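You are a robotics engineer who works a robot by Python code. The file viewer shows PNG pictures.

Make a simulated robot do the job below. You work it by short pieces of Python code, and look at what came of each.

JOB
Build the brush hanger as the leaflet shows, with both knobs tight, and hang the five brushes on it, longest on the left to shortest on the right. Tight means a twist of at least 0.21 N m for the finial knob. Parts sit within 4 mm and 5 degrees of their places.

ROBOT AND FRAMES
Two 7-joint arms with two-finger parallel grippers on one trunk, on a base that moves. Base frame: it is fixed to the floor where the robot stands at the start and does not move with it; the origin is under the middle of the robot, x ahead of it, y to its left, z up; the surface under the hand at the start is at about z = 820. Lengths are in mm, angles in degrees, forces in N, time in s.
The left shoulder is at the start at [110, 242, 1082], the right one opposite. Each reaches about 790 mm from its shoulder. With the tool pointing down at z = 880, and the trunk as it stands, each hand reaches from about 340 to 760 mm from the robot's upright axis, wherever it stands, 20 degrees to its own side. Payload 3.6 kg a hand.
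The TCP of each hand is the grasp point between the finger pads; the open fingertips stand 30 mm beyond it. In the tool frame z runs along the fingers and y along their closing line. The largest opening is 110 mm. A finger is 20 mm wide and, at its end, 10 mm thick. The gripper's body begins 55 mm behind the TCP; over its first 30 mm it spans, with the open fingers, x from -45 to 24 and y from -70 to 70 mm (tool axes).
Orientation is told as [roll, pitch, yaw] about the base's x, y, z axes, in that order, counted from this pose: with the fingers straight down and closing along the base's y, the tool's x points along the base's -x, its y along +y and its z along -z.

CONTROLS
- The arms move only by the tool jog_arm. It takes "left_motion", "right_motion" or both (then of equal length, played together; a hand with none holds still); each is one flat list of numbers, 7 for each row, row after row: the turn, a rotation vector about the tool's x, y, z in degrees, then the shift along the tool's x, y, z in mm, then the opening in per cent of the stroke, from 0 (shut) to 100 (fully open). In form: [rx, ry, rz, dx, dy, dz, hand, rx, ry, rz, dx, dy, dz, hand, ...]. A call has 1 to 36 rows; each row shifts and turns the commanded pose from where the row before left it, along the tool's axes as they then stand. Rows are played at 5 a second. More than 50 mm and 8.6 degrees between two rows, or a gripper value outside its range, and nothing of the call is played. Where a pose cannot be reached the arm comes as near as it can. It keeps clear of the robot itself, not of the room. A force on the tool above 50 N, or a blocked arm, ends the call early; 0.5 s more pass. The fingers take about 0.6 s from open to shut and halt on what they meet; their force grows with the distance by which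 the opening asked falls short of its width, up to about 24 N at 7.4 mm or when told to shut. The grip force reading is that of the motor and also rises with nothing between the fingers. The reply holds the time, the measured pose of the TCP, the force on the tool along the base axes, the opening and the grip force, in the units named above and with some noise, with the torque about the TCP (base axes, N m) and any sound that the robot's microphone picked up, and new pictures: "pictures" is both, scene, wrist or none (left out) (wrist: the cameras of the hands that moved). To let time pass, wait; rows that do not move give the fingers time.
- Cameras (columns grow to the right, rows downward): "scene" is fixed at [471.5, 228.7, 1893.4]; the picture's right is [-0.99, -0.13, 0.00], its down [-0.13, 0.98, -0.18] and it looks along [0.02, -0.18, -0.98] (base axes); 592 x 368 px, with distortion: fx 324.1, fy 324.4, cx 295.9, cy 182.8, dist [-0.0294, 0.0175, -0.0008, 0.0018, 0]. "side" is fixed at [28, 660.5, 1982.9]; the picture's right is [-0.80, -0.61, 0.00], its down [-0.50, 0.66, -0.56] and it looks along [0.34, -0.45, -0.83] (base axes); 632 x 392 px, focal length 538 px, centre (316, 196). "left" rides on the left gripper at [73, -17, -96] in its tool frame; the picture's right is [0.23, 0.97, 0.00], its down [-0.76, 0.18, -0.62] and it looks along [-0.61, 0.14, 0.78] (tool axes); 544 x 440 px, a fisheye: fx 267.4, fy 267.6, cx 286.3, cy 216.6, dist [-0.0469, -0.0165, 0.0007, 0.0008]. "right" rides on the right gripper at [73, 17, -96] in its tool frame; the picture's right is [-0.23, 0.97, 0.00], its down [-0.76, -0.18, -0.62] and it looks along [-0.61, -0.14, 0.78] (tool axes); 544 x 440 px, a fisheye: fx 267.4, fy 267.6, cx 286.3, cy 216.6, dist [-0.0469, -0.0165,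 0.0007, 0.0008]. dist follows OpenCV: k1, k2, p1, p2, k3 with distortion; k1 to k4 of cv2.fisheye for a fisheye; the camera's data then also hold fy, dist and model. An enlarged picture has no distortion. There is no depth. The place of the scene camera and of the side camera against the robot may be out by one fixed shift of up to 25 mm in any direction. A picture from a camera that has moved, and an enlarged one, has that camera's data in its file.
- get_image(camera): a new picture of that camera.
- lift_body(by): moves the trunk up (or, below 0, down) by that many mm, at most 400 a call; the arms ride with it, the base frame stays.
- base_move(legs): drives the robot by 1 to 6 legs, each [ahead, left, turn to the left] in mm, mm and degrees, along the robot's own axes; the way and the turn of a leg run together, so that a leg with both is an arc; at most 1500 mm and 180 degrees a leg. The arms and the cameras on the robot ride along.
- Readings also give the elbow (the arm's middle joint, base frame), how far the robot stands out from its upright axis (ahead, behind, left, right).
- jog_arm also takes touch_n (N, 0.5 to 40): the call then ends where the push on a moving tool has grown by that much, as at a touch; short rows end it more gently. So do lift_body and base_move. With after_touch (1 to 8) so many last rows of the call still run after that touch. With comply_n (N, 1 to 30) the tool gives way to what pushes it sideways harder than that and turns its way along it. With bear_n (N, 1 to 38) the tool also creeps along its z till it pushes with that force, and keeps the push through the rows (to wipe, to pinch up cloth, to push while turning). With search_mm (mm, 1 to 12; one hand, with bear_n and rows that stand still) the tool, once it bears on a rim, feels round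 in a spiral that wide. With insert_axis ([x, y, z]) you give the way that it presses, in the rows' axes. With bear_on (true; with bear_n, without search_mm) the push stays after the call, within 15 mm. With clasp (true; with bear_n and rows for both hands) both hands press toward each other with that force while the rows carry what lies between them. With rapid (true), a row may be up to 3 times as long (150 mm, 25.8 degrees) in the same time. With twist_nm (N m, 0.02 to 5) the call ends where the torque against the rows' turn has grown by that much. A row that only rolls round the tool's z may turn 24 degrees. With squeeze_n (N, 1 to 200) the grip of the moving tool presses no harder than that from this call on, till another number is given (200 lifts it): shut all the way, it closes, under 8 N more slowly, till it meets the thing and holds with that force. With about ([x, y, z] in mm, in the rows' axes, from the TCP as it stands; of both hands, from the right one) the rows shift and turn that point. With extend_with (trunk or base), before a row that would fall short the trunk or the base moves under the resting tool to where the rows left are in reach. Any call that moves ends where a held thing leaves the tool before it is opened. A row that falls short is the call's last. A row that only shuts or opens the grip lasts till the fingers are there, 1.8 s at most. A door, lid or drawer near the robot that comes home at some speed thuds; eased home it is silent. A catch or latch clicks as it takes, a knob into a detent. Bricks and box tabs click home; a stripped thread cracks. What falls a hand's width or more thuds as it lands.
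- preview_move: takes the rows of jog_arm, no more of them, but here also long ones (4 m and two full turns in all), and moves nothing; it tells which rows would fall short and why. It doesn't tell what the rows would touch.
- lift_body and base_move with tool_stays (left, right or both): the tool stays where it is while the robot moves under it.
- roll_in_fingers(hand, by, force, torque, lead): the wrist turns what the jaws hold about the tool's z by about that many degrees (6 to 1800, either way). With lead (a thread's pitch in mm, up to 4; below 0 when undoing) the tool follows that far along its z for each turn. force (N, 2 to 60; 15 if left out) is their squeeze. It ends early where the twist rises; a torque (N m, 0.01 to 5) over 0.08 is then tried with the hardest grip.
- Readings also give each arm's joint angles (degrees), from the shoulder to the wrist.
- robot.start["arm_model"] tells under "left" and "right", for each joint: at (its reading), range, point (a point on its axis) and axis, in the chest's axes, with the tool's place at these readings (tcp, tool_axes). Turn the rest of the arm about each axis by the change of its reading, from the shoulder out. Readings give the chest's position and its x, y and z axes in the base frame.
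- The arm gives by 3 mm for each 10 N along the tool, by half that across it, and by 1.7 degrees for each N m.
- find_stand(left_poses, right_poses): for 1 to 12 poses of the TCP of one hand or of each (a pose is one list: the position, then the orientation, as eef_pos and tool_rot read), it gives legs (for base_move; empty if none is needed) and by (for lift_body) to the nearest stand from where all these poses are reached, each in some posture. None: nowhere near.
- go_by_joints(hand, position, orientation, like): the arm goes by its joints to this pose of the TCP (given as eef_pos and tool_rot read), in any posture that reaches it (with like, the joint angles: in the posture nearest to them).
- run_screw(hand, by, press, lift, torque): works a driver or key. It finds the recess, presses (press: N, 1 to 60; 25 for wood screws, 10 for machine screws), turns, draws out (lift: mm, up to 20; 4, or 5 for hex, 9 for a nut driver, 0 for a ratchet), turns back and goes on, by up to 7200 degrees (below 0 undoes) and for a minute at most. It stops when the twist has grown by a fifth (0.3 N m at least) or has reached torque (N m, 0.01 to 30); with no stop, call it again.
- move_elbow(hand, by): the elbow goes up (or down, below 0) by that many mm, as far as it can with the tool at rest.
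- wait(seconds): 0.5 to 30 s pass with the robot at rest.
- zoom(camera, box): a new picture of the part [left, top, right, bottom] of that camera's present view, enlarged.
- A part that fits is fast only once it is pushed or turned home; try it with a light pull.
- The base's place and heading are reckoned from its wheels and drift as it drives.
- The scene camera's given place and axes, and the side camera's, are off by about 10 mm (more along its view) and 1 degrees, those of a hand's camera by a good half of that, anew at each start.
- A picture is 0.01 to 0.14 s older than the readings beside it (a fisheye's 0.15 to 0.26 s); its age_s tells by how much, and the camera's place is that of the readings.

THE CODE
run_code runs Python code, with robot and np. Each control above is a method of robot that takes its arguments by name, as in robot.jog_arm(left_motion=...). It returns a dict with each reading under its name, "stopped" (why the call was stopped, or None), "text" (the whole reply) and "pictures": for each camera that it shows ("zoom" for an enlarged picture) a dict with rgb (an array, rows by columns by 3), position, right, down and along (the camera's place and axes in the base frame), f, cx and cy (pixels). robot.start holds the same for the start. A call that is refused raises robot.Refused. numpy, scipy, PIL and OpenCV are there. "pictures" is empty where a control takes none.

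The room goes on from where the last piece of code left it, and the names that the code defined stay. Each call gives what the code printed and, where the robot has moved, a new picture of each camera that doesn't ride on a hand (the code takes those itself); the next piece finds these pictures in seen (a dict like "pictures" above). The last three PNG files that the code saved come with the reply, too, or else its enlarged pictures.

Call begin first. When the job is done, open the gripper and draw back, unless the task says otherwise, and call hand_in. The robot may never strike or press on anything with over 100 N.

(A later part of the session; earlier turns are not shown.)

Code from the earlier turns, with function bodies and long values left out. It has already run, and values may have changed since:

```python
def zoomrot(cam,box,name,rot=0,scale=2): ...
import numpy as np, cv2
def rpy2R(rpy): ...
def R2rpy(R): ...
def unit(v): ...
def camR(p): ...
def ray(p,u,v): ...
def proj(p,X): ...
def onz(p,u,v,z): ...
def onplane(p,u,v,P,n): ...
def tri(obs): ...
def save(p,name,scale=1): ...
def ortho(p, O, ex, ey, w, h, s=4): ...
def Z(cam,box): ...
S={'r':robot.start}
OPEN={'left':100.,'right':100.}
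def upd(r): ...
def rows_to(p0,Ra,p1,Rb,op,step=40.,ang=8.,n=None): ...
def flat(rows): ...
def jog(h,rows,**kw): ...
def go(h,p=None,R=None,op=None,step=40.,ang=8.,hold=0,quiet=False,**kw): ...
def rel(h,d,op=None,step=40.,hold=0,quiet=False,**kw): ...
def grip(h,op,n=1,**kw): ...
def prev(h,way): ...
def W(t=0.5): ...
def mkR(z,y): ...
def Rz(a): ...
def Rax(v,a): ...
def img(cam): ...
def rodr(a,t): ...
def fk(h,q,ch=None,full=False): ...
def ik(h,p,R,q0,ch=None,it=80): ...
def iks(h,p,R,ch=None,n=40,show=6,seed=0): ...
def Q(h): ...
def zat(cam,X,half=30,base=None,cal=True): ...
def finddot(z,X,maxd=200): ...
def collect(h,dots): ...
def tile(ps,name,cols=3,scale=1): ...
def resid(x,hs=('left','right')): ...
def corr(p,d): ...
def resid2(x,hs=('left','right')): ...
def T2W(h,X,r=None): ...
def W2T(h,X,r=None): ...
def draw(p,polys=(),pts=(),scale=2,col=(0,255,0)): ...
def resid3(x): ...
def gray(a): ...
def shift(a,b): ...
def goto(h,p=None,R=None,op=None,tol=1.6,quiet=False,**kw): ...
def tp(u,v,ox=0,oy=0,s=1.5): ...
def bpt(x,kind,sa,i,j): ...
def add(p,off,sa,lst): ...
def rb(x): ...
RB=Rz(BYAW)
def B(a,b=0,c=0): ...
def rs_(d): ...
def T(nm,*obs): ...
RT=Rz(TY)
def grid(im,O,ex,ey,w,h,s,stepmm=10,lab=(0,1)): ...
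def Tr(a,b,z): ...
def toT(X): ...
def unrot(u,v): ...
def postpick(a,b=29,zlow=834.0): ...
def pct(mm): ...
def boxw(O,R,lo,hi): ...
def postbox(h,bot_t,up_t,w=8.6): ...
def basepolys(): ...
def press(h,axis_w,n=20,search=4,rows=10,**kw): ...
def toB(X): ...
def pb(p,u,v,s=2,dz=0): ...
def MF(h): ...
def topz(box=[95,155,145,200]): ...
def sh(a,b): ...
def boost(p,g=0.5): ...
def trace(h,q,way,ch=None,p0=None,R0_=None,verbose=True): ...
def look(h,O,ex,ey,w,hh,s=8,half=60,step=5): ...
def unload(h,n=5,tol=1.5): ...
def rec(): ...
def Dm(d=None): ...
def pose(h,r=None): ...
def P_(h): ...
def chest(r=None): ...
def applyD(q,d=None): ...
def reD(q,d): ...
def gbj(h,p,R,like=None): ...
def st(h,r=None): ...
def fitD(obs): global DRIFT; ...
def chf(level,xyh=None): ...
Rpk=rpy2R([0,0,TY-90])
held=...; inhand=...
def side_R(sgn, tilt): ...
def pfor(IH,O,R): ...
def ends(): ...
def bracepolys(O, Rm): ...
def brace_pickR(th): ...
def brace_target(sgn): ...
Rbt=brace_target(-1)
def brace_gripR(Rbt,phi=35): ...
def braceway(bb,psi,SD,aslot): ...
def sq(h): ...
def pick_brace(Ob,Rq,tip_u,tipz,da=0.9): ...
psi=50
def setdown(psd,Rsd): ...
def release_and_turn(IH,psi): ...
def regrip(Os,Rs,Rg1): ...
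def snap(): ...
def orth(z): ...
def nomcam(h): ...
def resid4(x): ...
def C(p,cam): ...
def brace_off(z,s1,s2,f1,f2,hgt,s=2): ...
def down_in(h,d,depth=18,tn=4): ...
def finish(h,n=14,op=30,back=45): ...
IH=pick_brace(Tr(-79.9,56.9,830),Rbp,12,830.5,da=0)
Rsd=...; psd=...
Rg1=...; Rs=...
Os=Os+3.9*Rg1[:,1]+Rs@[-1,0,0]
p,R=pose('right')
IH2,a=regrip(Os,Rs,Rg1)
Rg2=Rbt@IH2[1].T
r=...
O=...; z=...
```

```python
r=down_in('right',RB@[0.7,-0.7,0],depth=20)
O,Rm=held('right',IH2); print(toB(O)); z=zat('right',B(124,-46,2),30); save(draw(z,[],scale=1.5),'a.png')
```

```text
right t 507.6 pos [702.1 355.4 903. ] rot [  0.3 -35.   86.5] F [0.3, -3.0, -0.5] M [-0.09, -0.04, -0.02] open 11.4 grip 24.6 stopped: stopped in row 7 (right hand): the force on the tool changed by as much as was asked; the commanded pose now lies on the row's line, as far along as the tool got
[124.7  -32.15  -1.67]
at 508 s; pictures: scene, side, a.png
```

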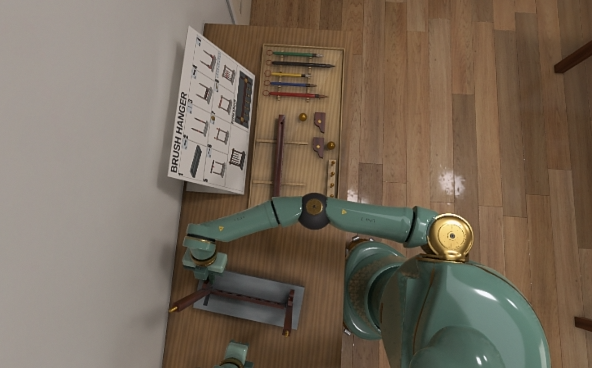

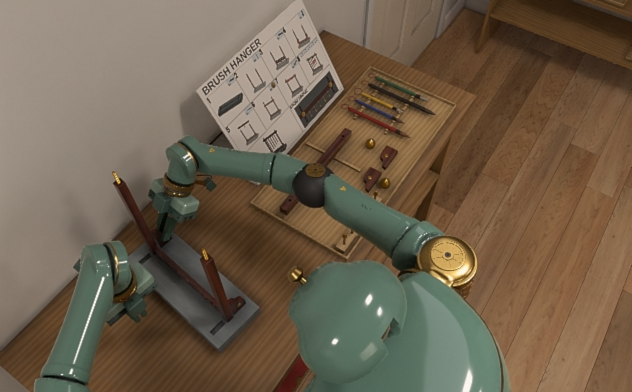

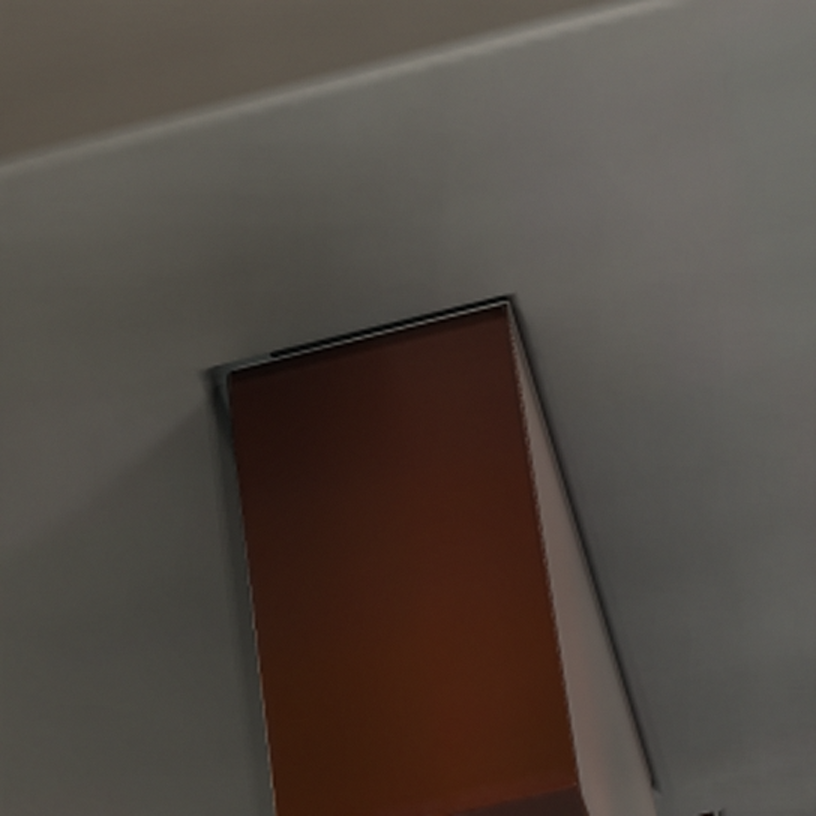

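```python
rel('right',RB@[0.2,-1.1,0],quiet=True,hold=1)
r=press('right',[0,0,-1],10,1.5,rows=8)
O,Rm=held('right',IH2); print(toB(O))
if toB(O)[2]<-9:
    finish('right')
    z=zat('right',B(124,-40,25),55); save(draw(z,bracepolys(B(124,-32,-10.5),Rbt),scale=1.4),'a.png')
```

```text
right t 526.9 pos [702.  353.5 892.5] rot [  0.1 -35.7  87.5] F [2.3, 2.2, 7.0] M [0.11, 0.0, -0.07] open 11.4 grip 24.1 stopped: None
    the right tool went since the first touch: [0.5, -0.2, -0.4]
[124.63 -33.43 -11.98]
right t 528.3 pos [701.9 353.3 892.5] rot [  0.3 -35.6  86.9] F [1.4, 2.2, 13.4] M [0.2, -0.08, -0.05] open 11.4 grip 24.0 stopped: None
unloaded [702.3 353.7 892.8] [-0.86  0.85 -0.66]
right t 532.0 pos [700.5 329.4 927.6] rot [  0.4 -35.1  86.6] F [0.3, 0.5, 0.2] M [-0.02, -0.01, 0.04] open 30.6 grip 0.1 stopped: None
at 532 s; pictures: scene, side, a.png
```

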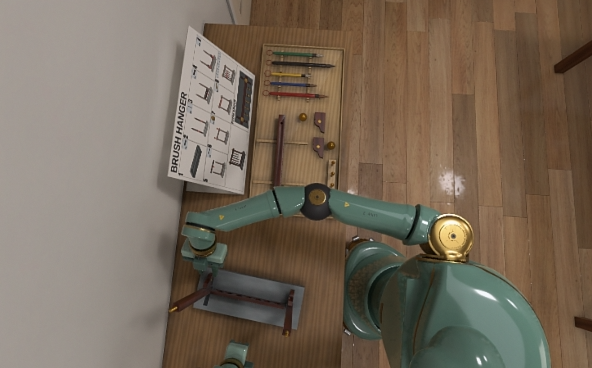

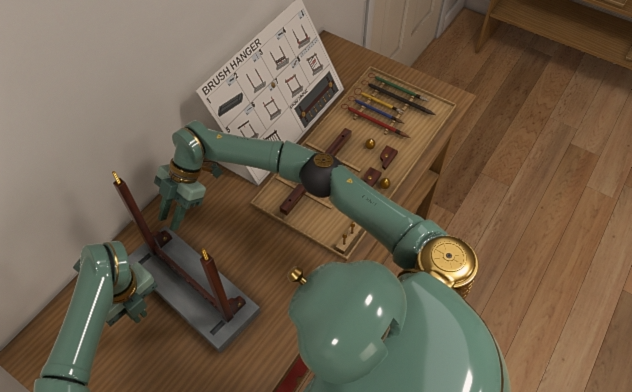

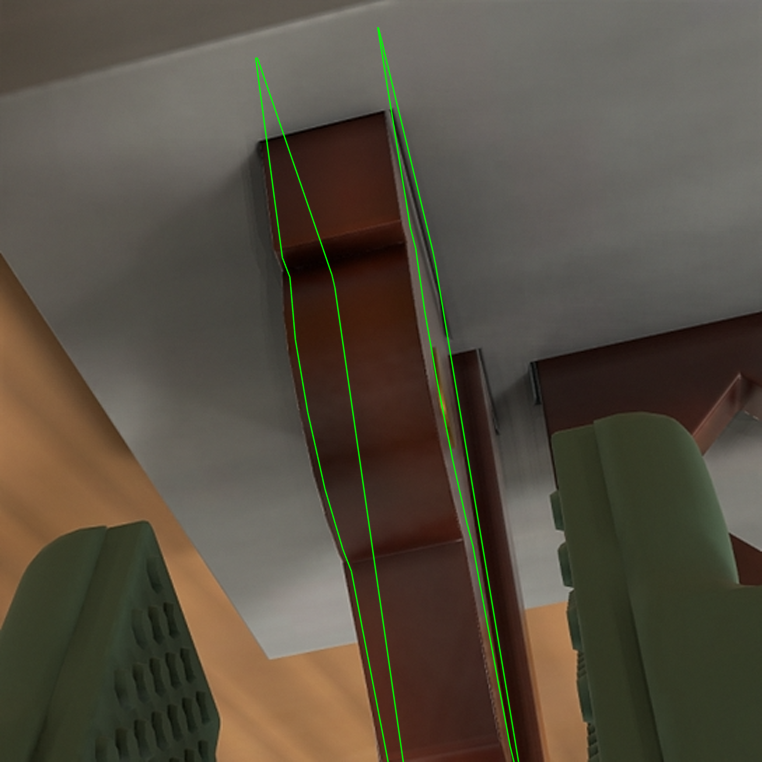

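```python
go('left',[520,640,1020],op=pct(36),quiet=True)
go('right',[600,250,1000],rpy2R([0,0,140]),op=pct(42),quiet=True)
go('right',[480,100,1000],rpy2R([0,0,-120]),quiet=True); sq('right')
bb=-116.5
goto('right',Tr(-79.5,bb+8,905),Rpk,step=30); sq('right')
O=Tr(-90,bb+25,836); im,zk1=look('right',O,RT[:,0],-RT[:,1],110,95,8,half=100); save(im,'a.png')
```

```text
q [ 137.6   61.2 -114.8  111.6 -108.4  108.9  -47.6] elbow [264.2, -91.4, 1183.6]
right t 543.1 pos [ 428.4 -114.1  905.2] rot [  0.3   0.1 -86.3] F [0.0, 0.4, -0.2] M [0.01, 0.04, 0.02] open 42.3 grip 0.0 stopped: None
   q [ 137.8   91.3 -123.7  102.4 -126.2  110.  -117.4] elbow [136.2, -148.8, 1091.8]
at 543 s; pictures: scene, side, a.png
```

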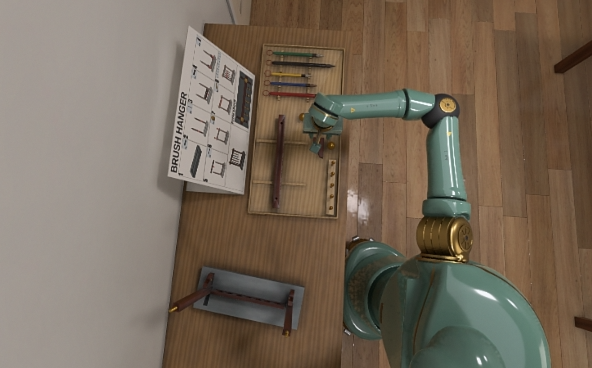

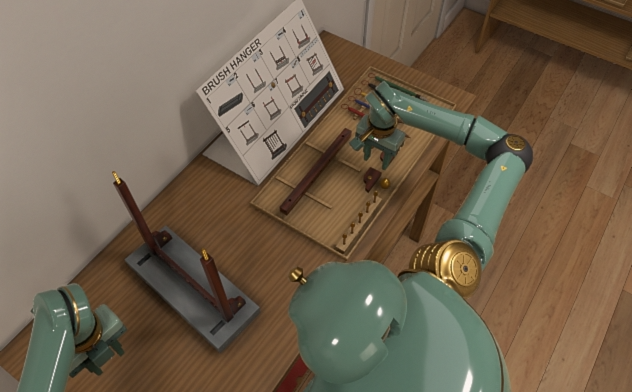

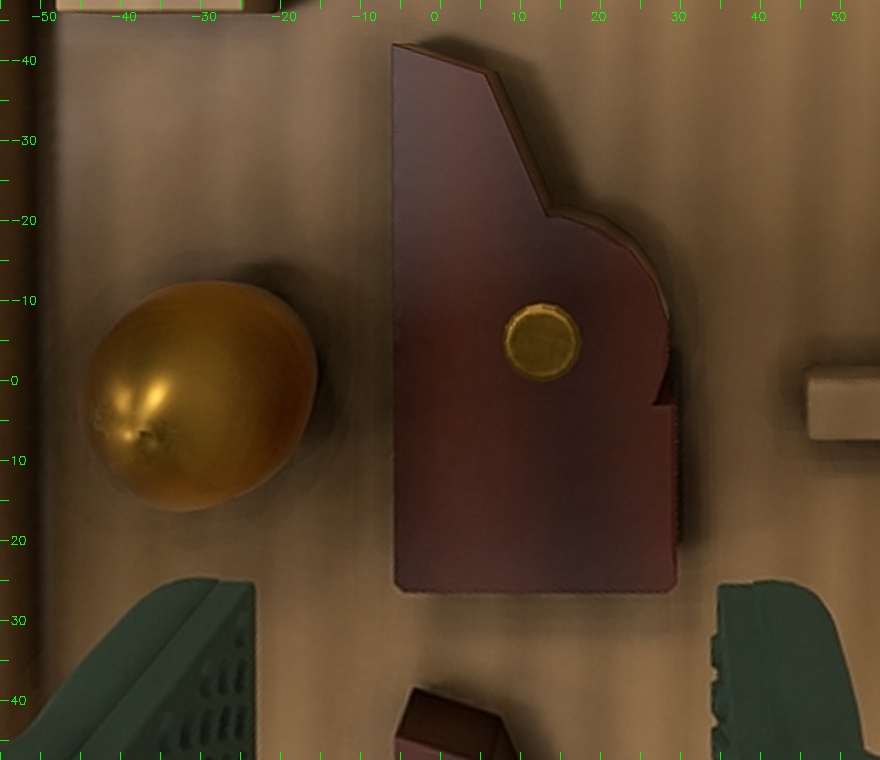

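```python
OPEN['right']=pct(41)
IHR=pick_brace(Tr(-78.15,-118,830),Rpk,4.5,826,da=0)
```

```text
right t 545.8 pos [ 429.8 -119.2  856.3] rot [ -0.1  -0.  -86.2] F [0.0, 0.5, -0.4] M [0.01, 0.02, -0.01] open 40.7 grip 0.1 stopped: None
right t 546.8 pos [ 429.4 -119.5  856.7] rot [ -0.1  -0.  -86.2] F [-0.3, -0.4, 0.8] M [0.01, 0.0, -0.02] open 35.0 grip 23.7 stopped: None
right t 547.3 pos [ 429.4 -119.5  856.7] rot [ -0.1  -0.  -86.2] F [0.0, 0.3, -0.2] M [0.0, 0.02, -0.02] open 35.0 grip 24.4 stopped: None
right t 548.6 pos [ 428.9 -119.   893.7] rot [ -0.1  -0.  -86.2] F [0.3, 0.1, -0.4] M [0.0, -0.01, -0.01] open 35.0 grip 24.1 stopped: None
at 549 s; pictures: scene, side, a.png
```

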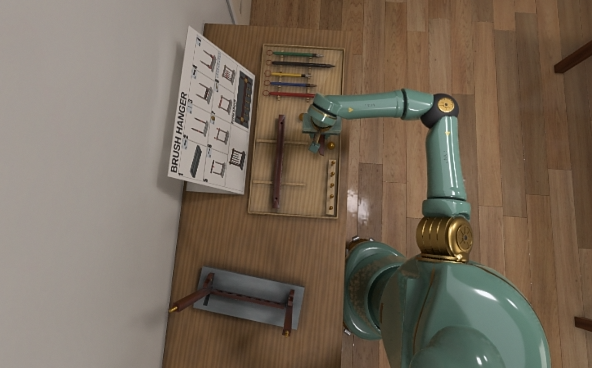

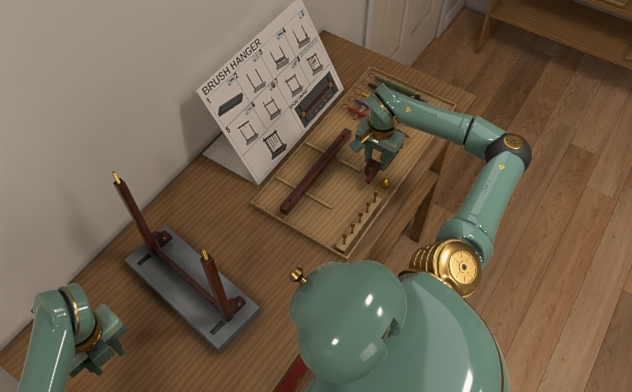

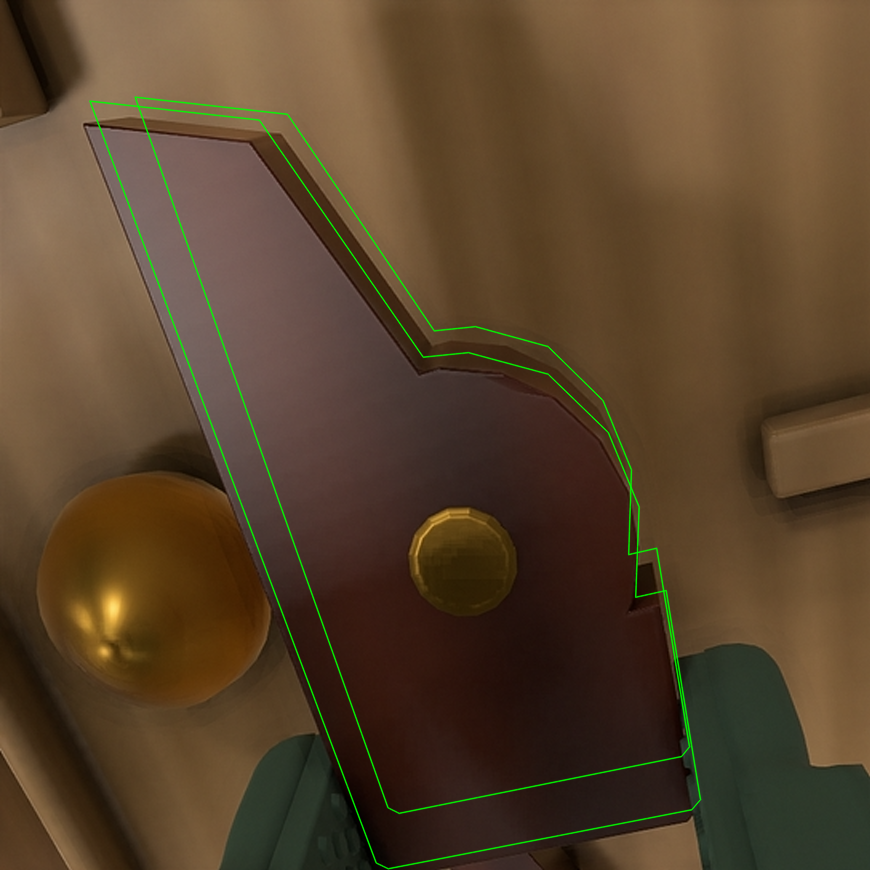

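```python
IHR=(IHR[0]+IHR[1]@[-0.5,0,-1.2],IHR[1])
RhR2=rpy2R([45,0,0])@Rz(55)   # tool z points down, so this is a turn of -55 about the vertical
def handover_approach(IHR):
    p,R=pose('right')
    go('right',p+[0,0,60],step=20,quiet=True)
    go('right',[470,20,1050],Rpk,step=30,quiet=True); sq('right')
    upd(robot.lift_body(by=200))
    HO=np.array([480,410,1260.]); Rm=RhR2@IHR[1]; pR=HO-Rm@[0,0,30]-RhR2@IHR[0]
    RL=brace_gripR(Rm); O=HO-Rm@[0,0,30]; pL=O+Rm@[-2,0,28]-30*RL[:,2]
    print(R2rpy(RL))
    r1=prev('right',[(pR,RhR2)]); r2=prev('left',[([470,620,1330],RL),(pL-60*RL[:,2],RL),(pL,RL)])
    if 'every' not in r1['text'] or 'every' not in r2['text']: return None
    go('right',[480,200,1270],rpy2R([20,0,-70]),step=30,quiet=True)
    goto('right',pR,RhR2,step=30,ang=6)
    O,Rm=held('right',IHR); RL=brace_gripR(Rm); pL=O+Rm@[-2,0,28]-30*RL[:,2]
    go('left',[470,620,1330],RL,op=pct(36),quiet=True)
    goto('left',pL-55*RL[:,2],RL,step=30); sq('left')
    z=zat('left',O+Rm@[5,0,35],50); a=draw(z,bracepolys(O,Rm),scale=1.4)
    z=zat('right',O+Rm@[10,0,45],90); b=draw(z,bracepolys(O,Rm)+[T2W('left',[[10,y,0],[10,y,30],[-10,y,30],[-10,y,0]]) for y in(18,-18)],scale=1.4)
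    tile([a,b],'a.png',2); return pL,RL
res=handover_approach(IHR)
```

```text
q [ 138.    71.1 -105.7  104.6 -122.3  130.5 -106.7] elbow [223.7, -119.0, 1162.4]
[ 44.94   0.06 179.94]
every row is in reach
every row is in reach
right t 559.8 pos [ 494.   376.4 1264.8] rot [ 29.7  35.4 -45.6] F [-0.8, 0.7, -1.7] M [-0.01, 0.02, 0.0] open 35.0 grip 23.7 stopped: None
left t 564.3 pos [ 479.   468.5 1318.5] rot [ 45.3   0.1 179.8] F [-0.3, 0.3, 0.3] M [0.04, -0.01, 0.0] open 36.6 grip 0.0 stopped: None
   q [100.9  35.9 -72.3  91.8 -84.7  86.4  33.2] elbow [311.1, 811.5, 1342.2]
at 564 s; pictures: scene, side, a.png
```

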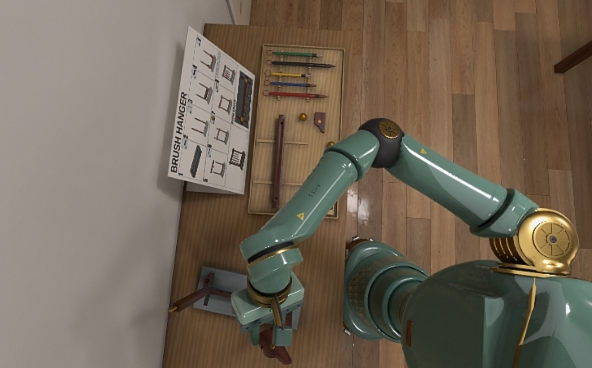

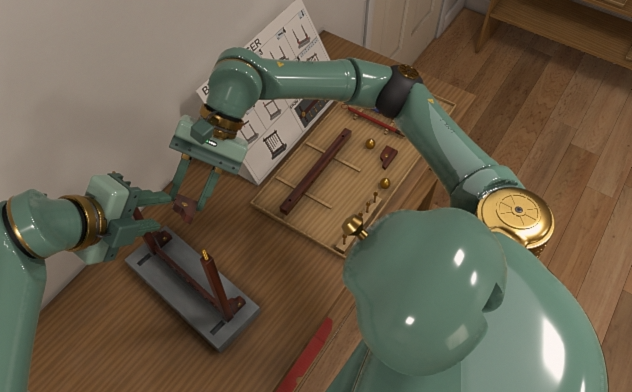

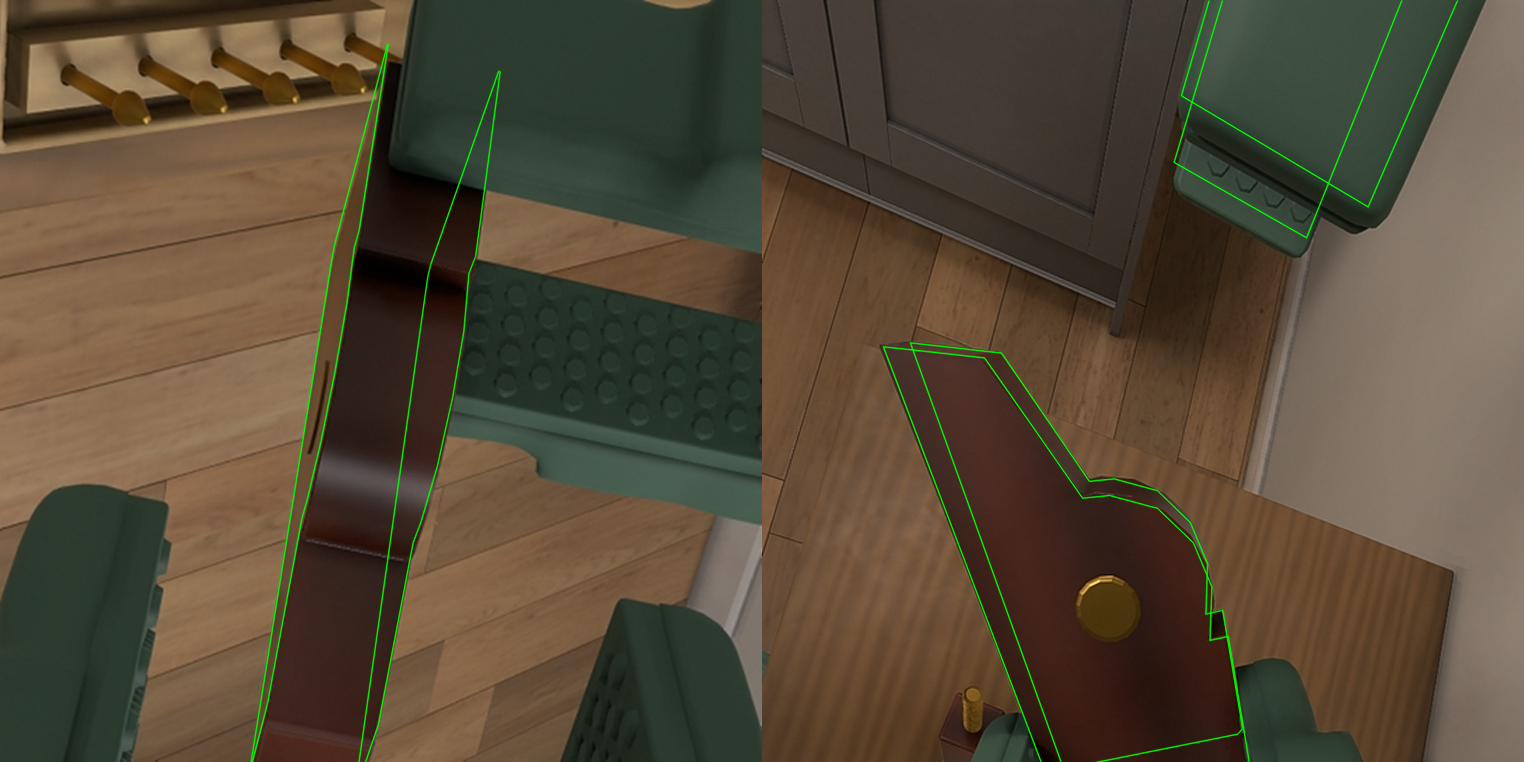

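```python
RbtL=brace_target(1)
def handover_finish(IHR,pL,RL):
    r=go('left',pL+0.5*-RL[:,2],RL,step=8,hold=1,touch_n=3)
    if r['stopped']: return None
    grip('left',0,n=2); W(0.5); st('left')
    if not 9<S['r']['left_opening']<14: return None
    O,Rm=held('right',IHR); IHL=inhand('left',O,Rm); IHL[0][1]=0
    # square the in-hand axes to the pads
    y=np.array([0,np.sign(IHL[1][1,1]),0]); zt=unit(IHL[1][:,2]*[1,0,1]); IHL=(IHL[0],np.array([np.cross(y,zt),y,zt]).T)
    grip('right',pct(60),n=2)
    p,R=pose('right'); go('right',p-40*R[:,2],step=12,quiet=True)
    O,Rm=held('left',IHL); z=zat('right',O+Rm@[0,0,30],60); save(draw(z,bracepolys(O,Rm),scale=1.6),'a.png')
    go('right',[480,120,1270],rpy2R([0,0,-80]),quiet=True)
    Rg2=RbtL@IHL[1].T
    go('left',[500,600,1260],Rg2,quiet=True); sq('left')
    upd(robot.lift_body(by=-200)); st('left'); st('right')
    return IHL,Rg2
IHL,Rg2=handover_finish(IHR,*res)
r=prev('left',[(pfor(IHL,B(-124,90,30),Rg2),Rg2),(pfor(IHL,B(-124,30.5,10),Rg2),Rg2),(pfor(IHL,B(-124,30.5,-12),Rg2),Rg2)])
r=prev('left',[(pfor(IHL,B(124,90,30),Rg2),Rg2),(pfor(IHL,B(124,30.5,10),Rg2),Rg2),(pfor(IHL,B(124,30.5,-12),Rg2),Rg2)])
```

```text
left t 567.0 pos [ 477.4  431.  1279.8] rot [ 45.3   0.  179.8] F [-0.3, 0.9, 0.2] M [0.01, -0.02, 0.01] open 36.6 grip 0.1 stopped: None
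left t 567.7 pos [ 478.2  429.1 1279.6] rot [ 45.4   0.1 179.6] F [0.7, -0.6, 0.6] M [-0.09, -0.08, -0.03] open 11.6 grip 24.3 stopped: None
left t 568.2 pos [ 478.2  429.1 1279.6] rot [ 45.4   0.2 179.6] F [-0.3, -0.7, 0.3] M [-0.07, -0.1, -0.11] open 11.6 grip 24.0 stopped: None
right t 569.2 pos [ 494.3  376.7 1264.7] rot [ 29.7  35.5 -45.4] F [0.1, 0.2, 0.3] M [-0.01, 0.01, 0.01] open 59.8 grip 0.2 stopped: None
   q [102.1  47.3 -82.5  85.9 -87.8 100.1  96.2] elbow [271.1, 862.0, 1345.6]
left t 578.2 pos [ 501.3  599.9 1062. ] rot [  0.2 -34.8 -93.8] F [-0.1, 0.3, 0.7] M [0.02, -0.02, -0.01] open 11.5 grip 23.7 stopped: None
right t 578.2 pos [ 478.7  121.5 1073.5] rot [  0.2  -0.2 -79.8] F [0.4, 0.5, -0.1] M [-0.02, -0.03, 0.01] open 59.8 grip 0.1 stopped: None
every row is in reach
left hand would fall short: row 3, 4, 5 (row 3: the arm is stretched; short by 14.0 mm and 0.0 degrees; the last pose is in reach with the trunk moved by -150.0 mm; with extend_with the robot looks for a place from which the rows are in reach)
at 578 s; pictures: scene, side, a.png
```

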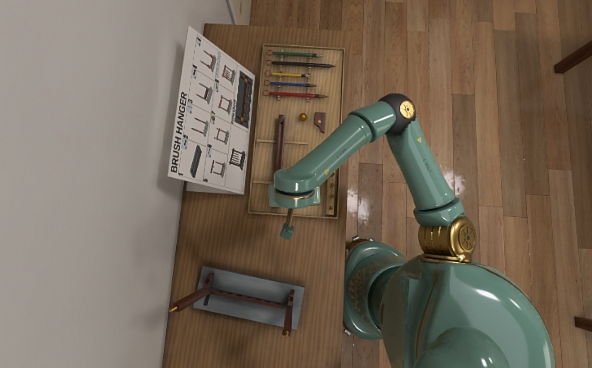

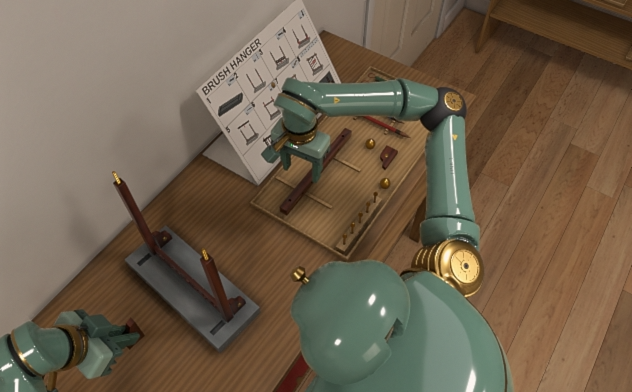

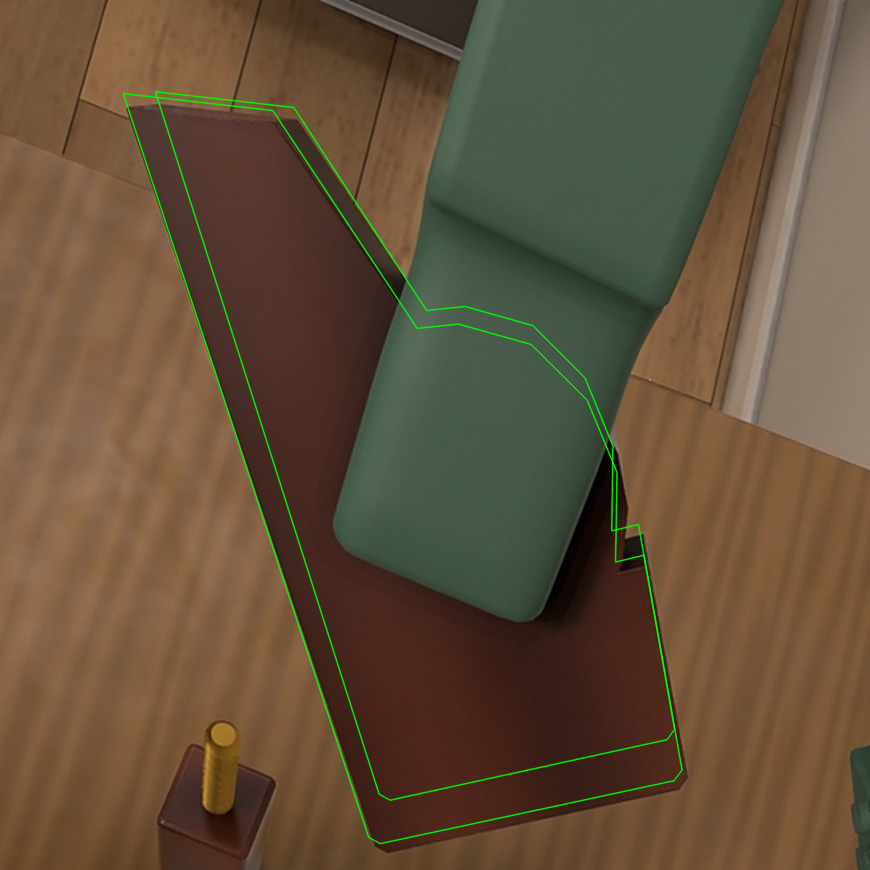

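```python
IHL=(IHL[0]+IHL[1]@[0.3,0,-0.9],IHL[1])
go('left',pfor(IHL,B(-124,90,30),Rg2),Rg2,step=25,ang=6); sq('left')
go('left',pfor(IHL,B(-124,33,13),Rg2),Rg2,step=15,quiet=True)
goto('left',pfor(IHL,B(-124.5,30.5,6),Rg2),Rg2,step=10); sq('left')
O,Rm=held('left',IHL); print(toB(O)); z=zat('left',O+Rm@[15,0,0],30); save(draw(z,bracepolys(O,Rm),scale=2),'b.png')
```

```text
left t 580.0 pos [461.4 524.4 936.9] rot [ -0.1 -34.8 -93.6] F [0.3, 0.7, -0.7] M [0.01, 0.01, 0.02] open 11.5 grip 24.2 stopped: None
   q [  84.4   50.1  -69.3  117.4 -104.5   83.7  124.7] elbow [316.1, 873.5, 1044.0]
left t 583.0 pos [458.9 462.2 912.7] rot [ -0.2 -34.7 -93.6] F [-0.4, 0.4, -0.6] M [0.0, 0.0, 0.04] open 11.5 grip 24.2 stopped: None
   q [  83.    39.9  -72.2  115.5 -111.7   81.   133.5] elbow [350.1, 830.5, 1023.5]
[-124.7    29.9     6.02]
at 583 s; pictures: scene, side, b.png
```

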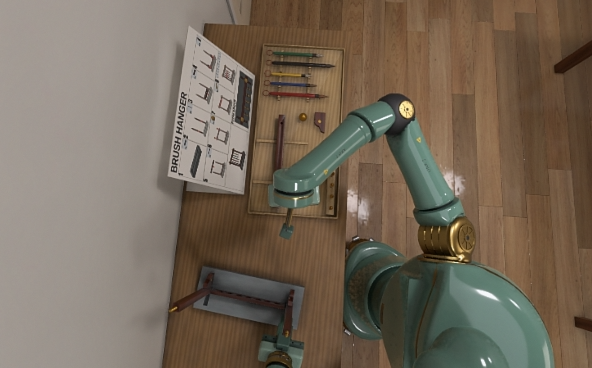

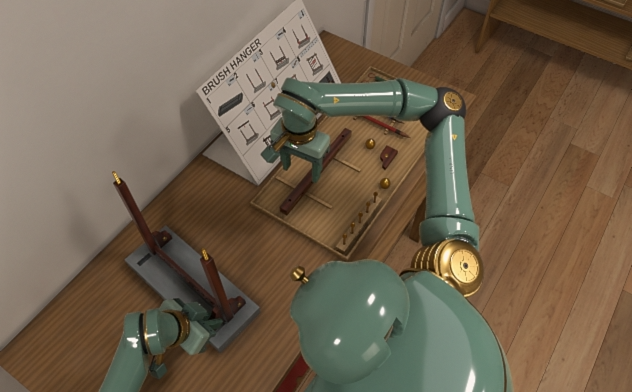

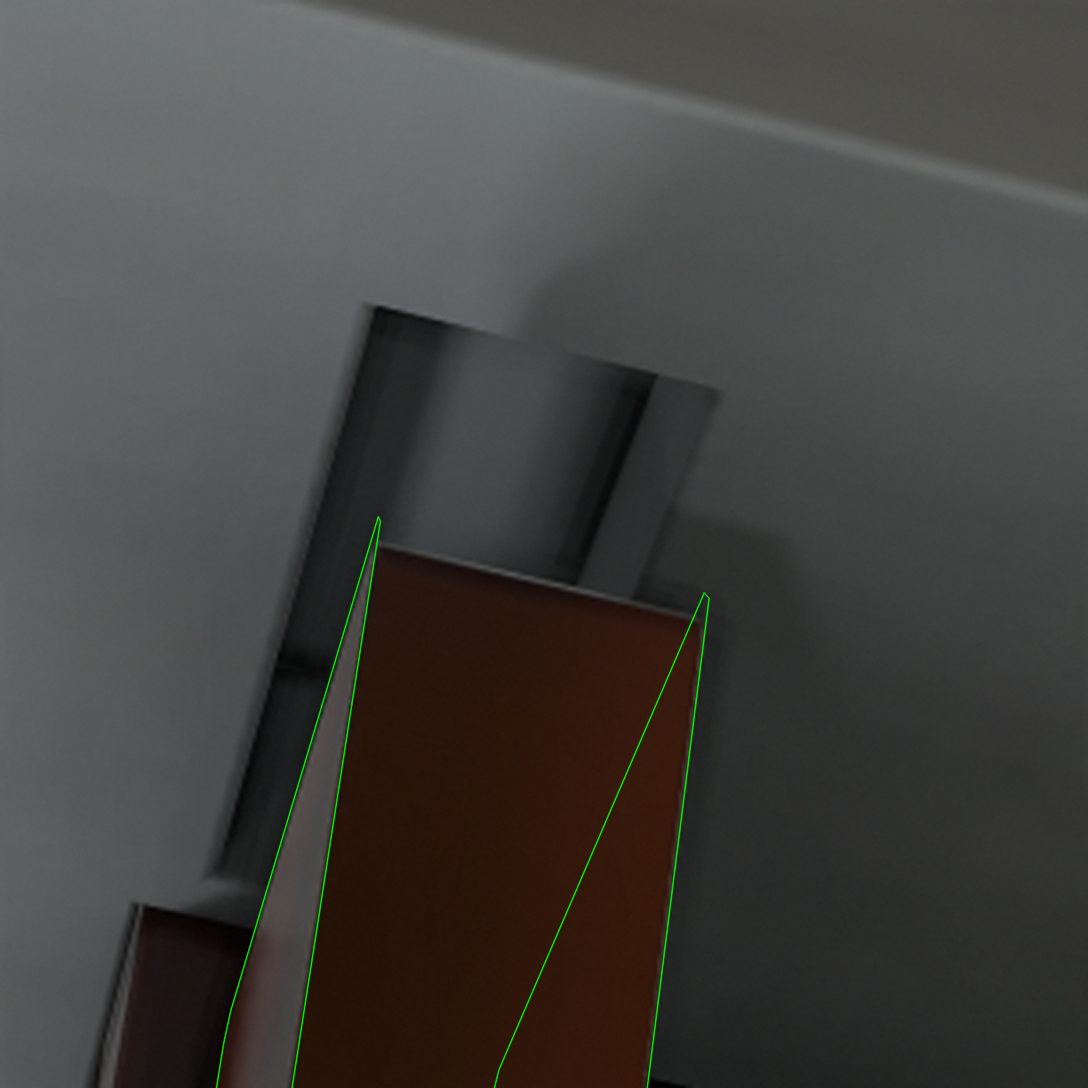

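```python
brace_off(z,(364,301),(725,392),(379,542),(703,620),7.0); print(pb(z,203,877))
```

```text
slot [-132.49   49.51    0.  ] [-119.48   49.35    0.  ] 13.013579166566846
 h 5.5 brace-slot [ 1.74 -5.08  5.5 ] w 11.944822173448278
 h 7.0 brace-slot [ 1.48 -3.18  7.  ] w 11.756178502033121
 h 8.5 brace-slot [ 1.22 -1.27  8.5 ] w 11.567534830618005
[-132.71   13.6     0.  ]
at 583 s; pictures: none, as the robot has not moved
```

```python
r=down_in('left',RB@[-1.5,1.3,0],depth=21)
O,Rm=held('left',IHL); print(toB(O)); z=zat('left',B(-125,46,2),30); save(draw(z,[],scale=1.5),'a.png')
```

```text
left t 585.3 pos [458.1 464.4 904.5] rot [ -0.2 -34.9 -93.6] F [0.3, 0.3, 2.1] M [-0.05, 0.02, 0.0] open 11.5 grip 23.8 stopped: stopped in row 9 (left hand): the force on the tool changed by as much as was asked; the commanded pose now lies on the row's line, as far along as the tool got
[-125.64   31.86   -2.13]
at 585 s; pictures: scene, side, a.png
```

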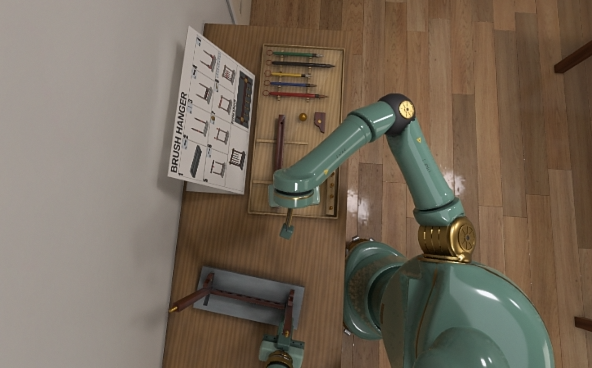

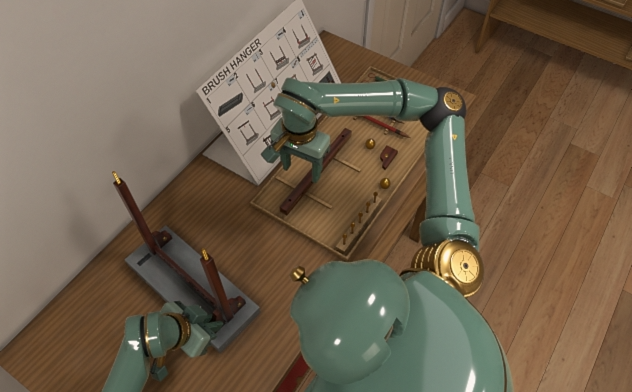

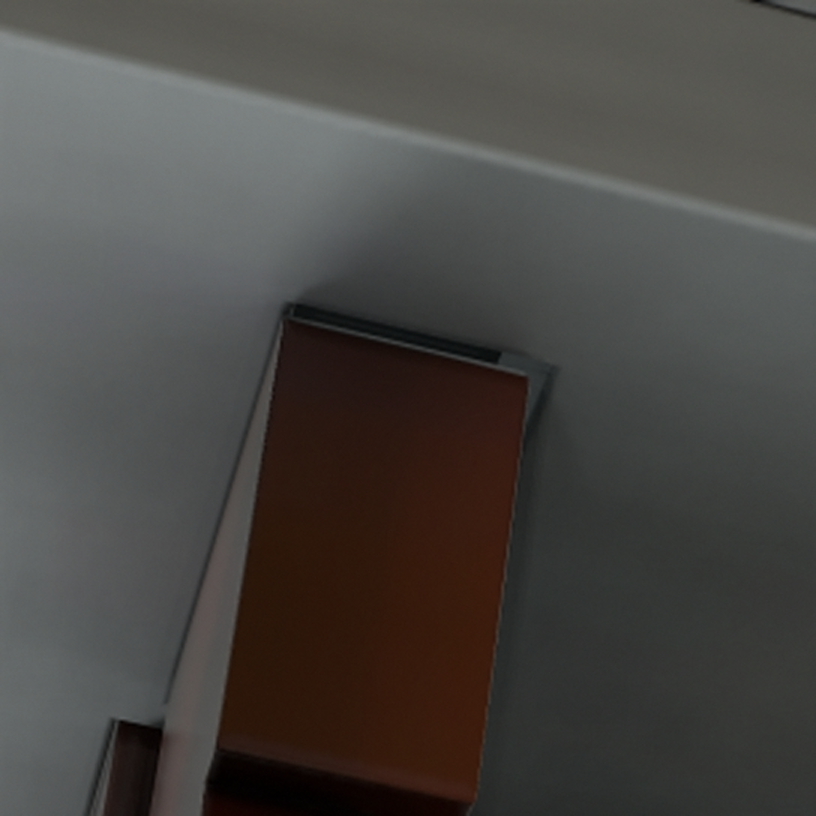

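```python
r=press('left',[0,0,-1],10,1.5,rows=8)
O,Rm=held('left',IHL); print(toB(O))
if toB(O)[2]<-10:
    finish('left')
    z=zat('left',B(-125,40,25),55); save(draw(z,bracepolys(B(-126,31.5,-12),RbtL),scale=1.4),'a.png')
```

```text
left t 597.9 pos [457.6 463.6 893.3] rot [  0.1 -35.6 -93.2] F [-1.7, 0.6, 2.0] M [-0.01, 0.03, -0.01] open 11.5 grip 23.9 stopped: stopped in row 8 (left hand): it sank and bears again, or is held from two sides; the commanded pose is now the measured one
    the left tool went since the first touch: [1.0, -1.9, -12.1]
[-125.71   30.38  -13.15]
left t 599.4 pos [457.1 463.2 892.5] rot [  0.3 -36.2 -93.3] F [-0.3, 1.5, 14.0] M [-0.27, 0.1, -0.06] open 11.5 grip 24.4 stopped: None
unloaded [458.  462.4 894.9] [-0.69  0.54 -0.18]
left t 603.3 pos [459.1 489.5 930.5] rot [ -0.1 -35.5 -93.2] F [0.0, 0.0, -0.1] M [-0.01, -0.03, -0.01] open 30.5 grip 0.1 stopped: None
at 603 s; pictures: scene, side, a.png
```

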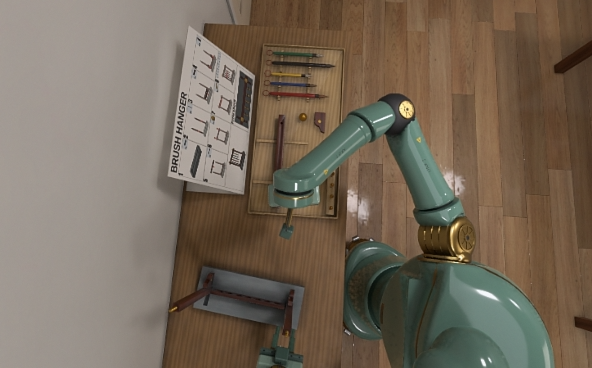

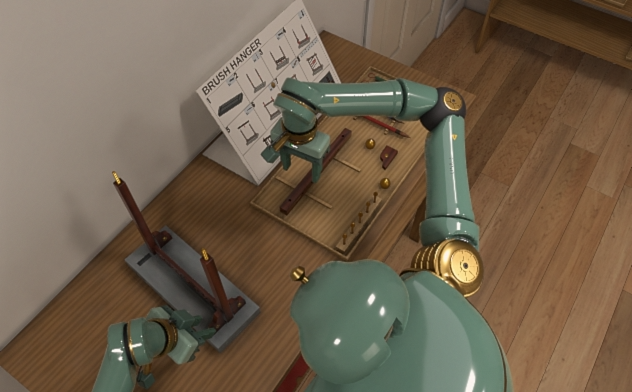

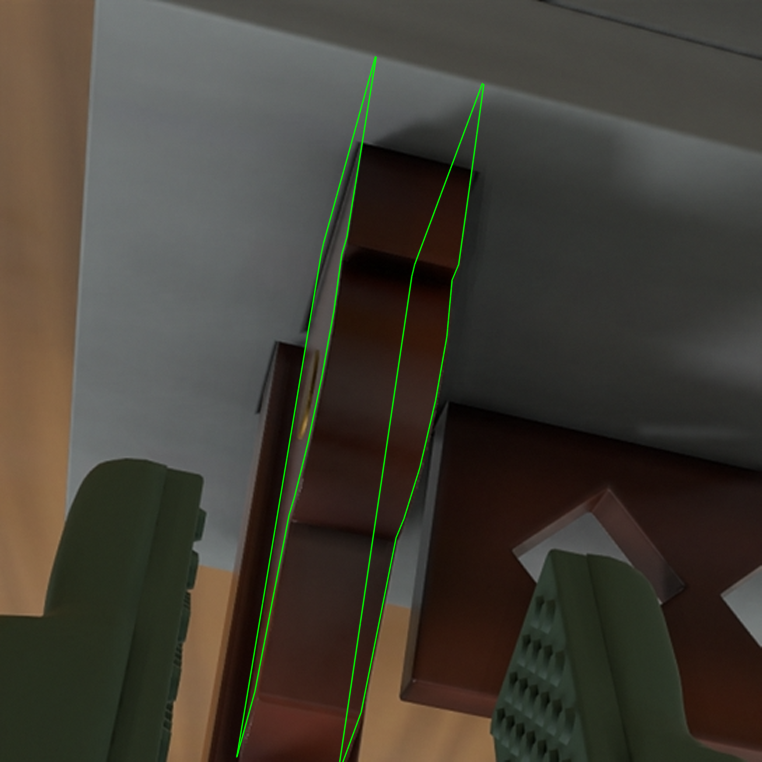

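```python
go('left',[500,620,1040],rpy2R([0,-20,-120]),op=pct(36),quiet=True)
bb=-205
r=prev('right',[(Tr(-78,bb+10,980),Rpk),(Tr(-78,bb+10,860),Rpk)])
go('right',Tr(-78,bb+10,980),Rpk,op=pct(44),quiet=True)
goto('right',Tr(-78,bb+10,905),Rpk,step=30); sq('right')
O=Tr(-55,bb+25,836); im,zk2=look('right',O,RT[:,0],-RT[:,1],120,95,8,half=105); save(im,'a.png')
```

```text
every row is in reach
right t 608.3 pos [ 435.1 -199.6  905.3] rot [  0.    0.  -86.4] F [0.8, -0.6, -0.2] M [0.0, 0.01, 0.0] open 44.3 grip 0.1 stopped: None
   q [ 121.6   88.2 -110.6   82.3 -123.1  106.7 -132.8] elbow [148.7, -144.1, 1106.6]
at 608 s; pictures: scene, side, a.png
```

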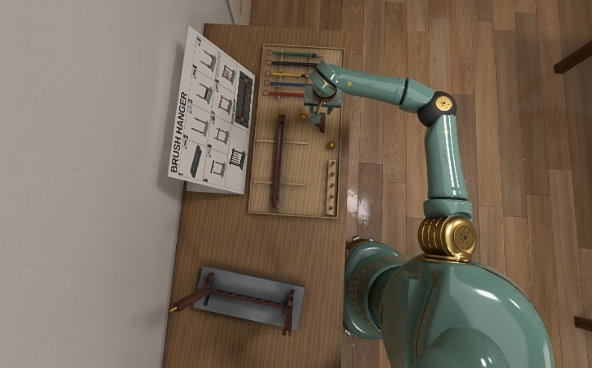

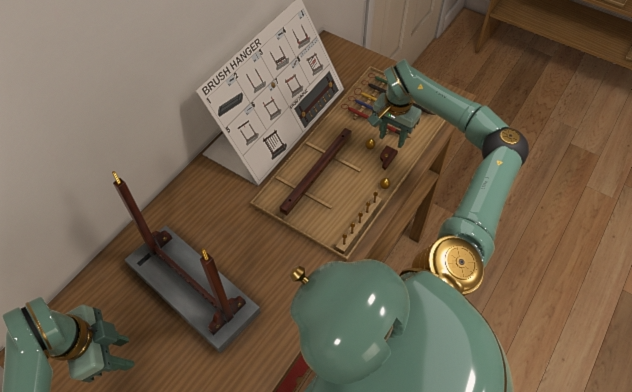

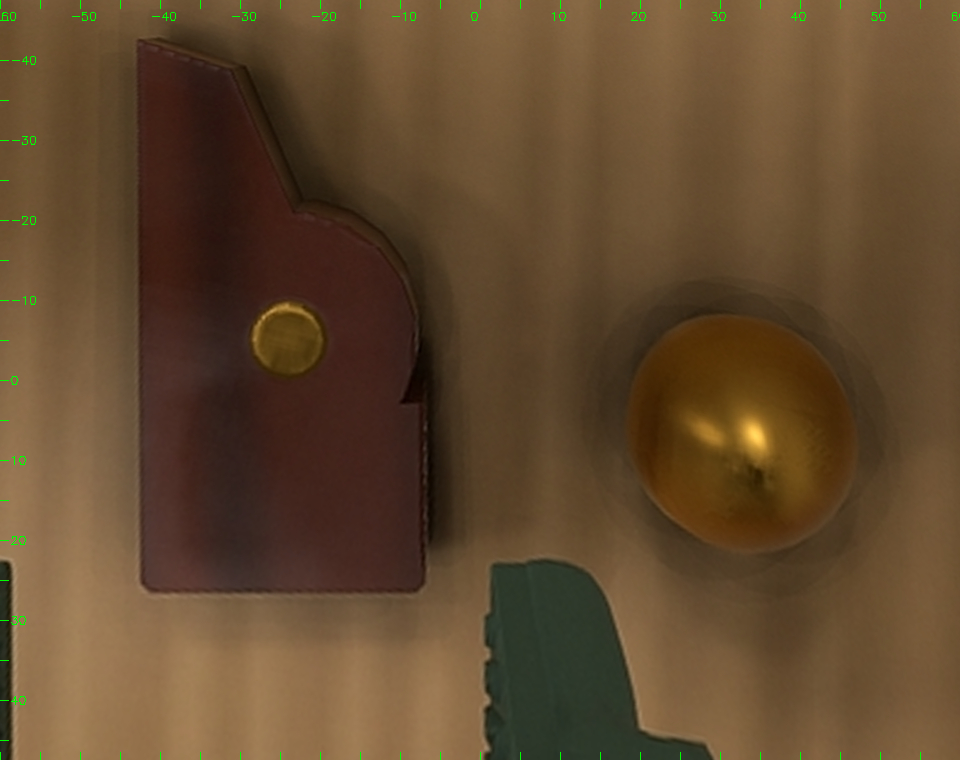

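```python
IHR=pick_brace(Tr(-55-24.8,-180-26.5,830),Rpk,7,826,da=0)
import shutil; shutil.copy('a.png','b.png')
if IHR is not None:
    IHR[0][1]=0
    res=handover_approach(IHR)
```

```text
right t 610.4 pos [ 434.5 -206.4  854.7] rot [ -0.2   0.1 -86.1] F [0.2, 0.2, 0.7] M [0.0, 0.01, -0.01] open 43.8 grip 0.0 stopped: None
right t 611.2 pos [ 434.6 -206.5  854.7] rot [ -0.1   0.1 -86.1] F [0.5, -0.7, 2.2] M [0.01, -0.05, -0.01] open 34.8 grip 23.9 stopped: None
right t 611.7 pos [ 434.6 -206.5  854.7] rot [ -0.1   0.1 -86.1] F [0.6, -0.1, 1.1] M [-0.04, -0.08, 0.0] open 34.8 grip 23.5 stopped: None
right t 613.0 pos [ 433.4 -206.2  889.6] rot [ -0.1   0.1 -86.2] F [0.1, 0.5, -0.4] M [-0.04, 0.01, 0.01] open 34.8 grip 24.2 stopped: None
   q [ 125.2   70.7  -93.7  104.8 -127.   132.9 -107. ] elbow [230.4, -117.1, 1157.9]
[ 45.02   0.03 179.83]
every row is in reach
every row is in reach
right t 624.8 pos [ 494.3  379.  1262.9] rot [ 29.8  35.7 -45.2] F [-0.4, 0.0, -0.2] M [-0.04, 0.0, -0.02] open 34.8 grip 24.4 stopped: None
left t 630.3 pos [ 478.8  469.7 1319.8] rot [  44.9   -0.3 -179.9] F [0.4, 0.1, 0.3] M [0.0, -0.01, 0.0] open 36.4 grip 0.0 stopped: None
   q [ 94.7  34.7 -66.1  92.2 -91.4  90.4  33.4] elbow [314.6, 807.9, 1331.9]
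at 630 s; pictures: scene, side, b.png, a.png
```

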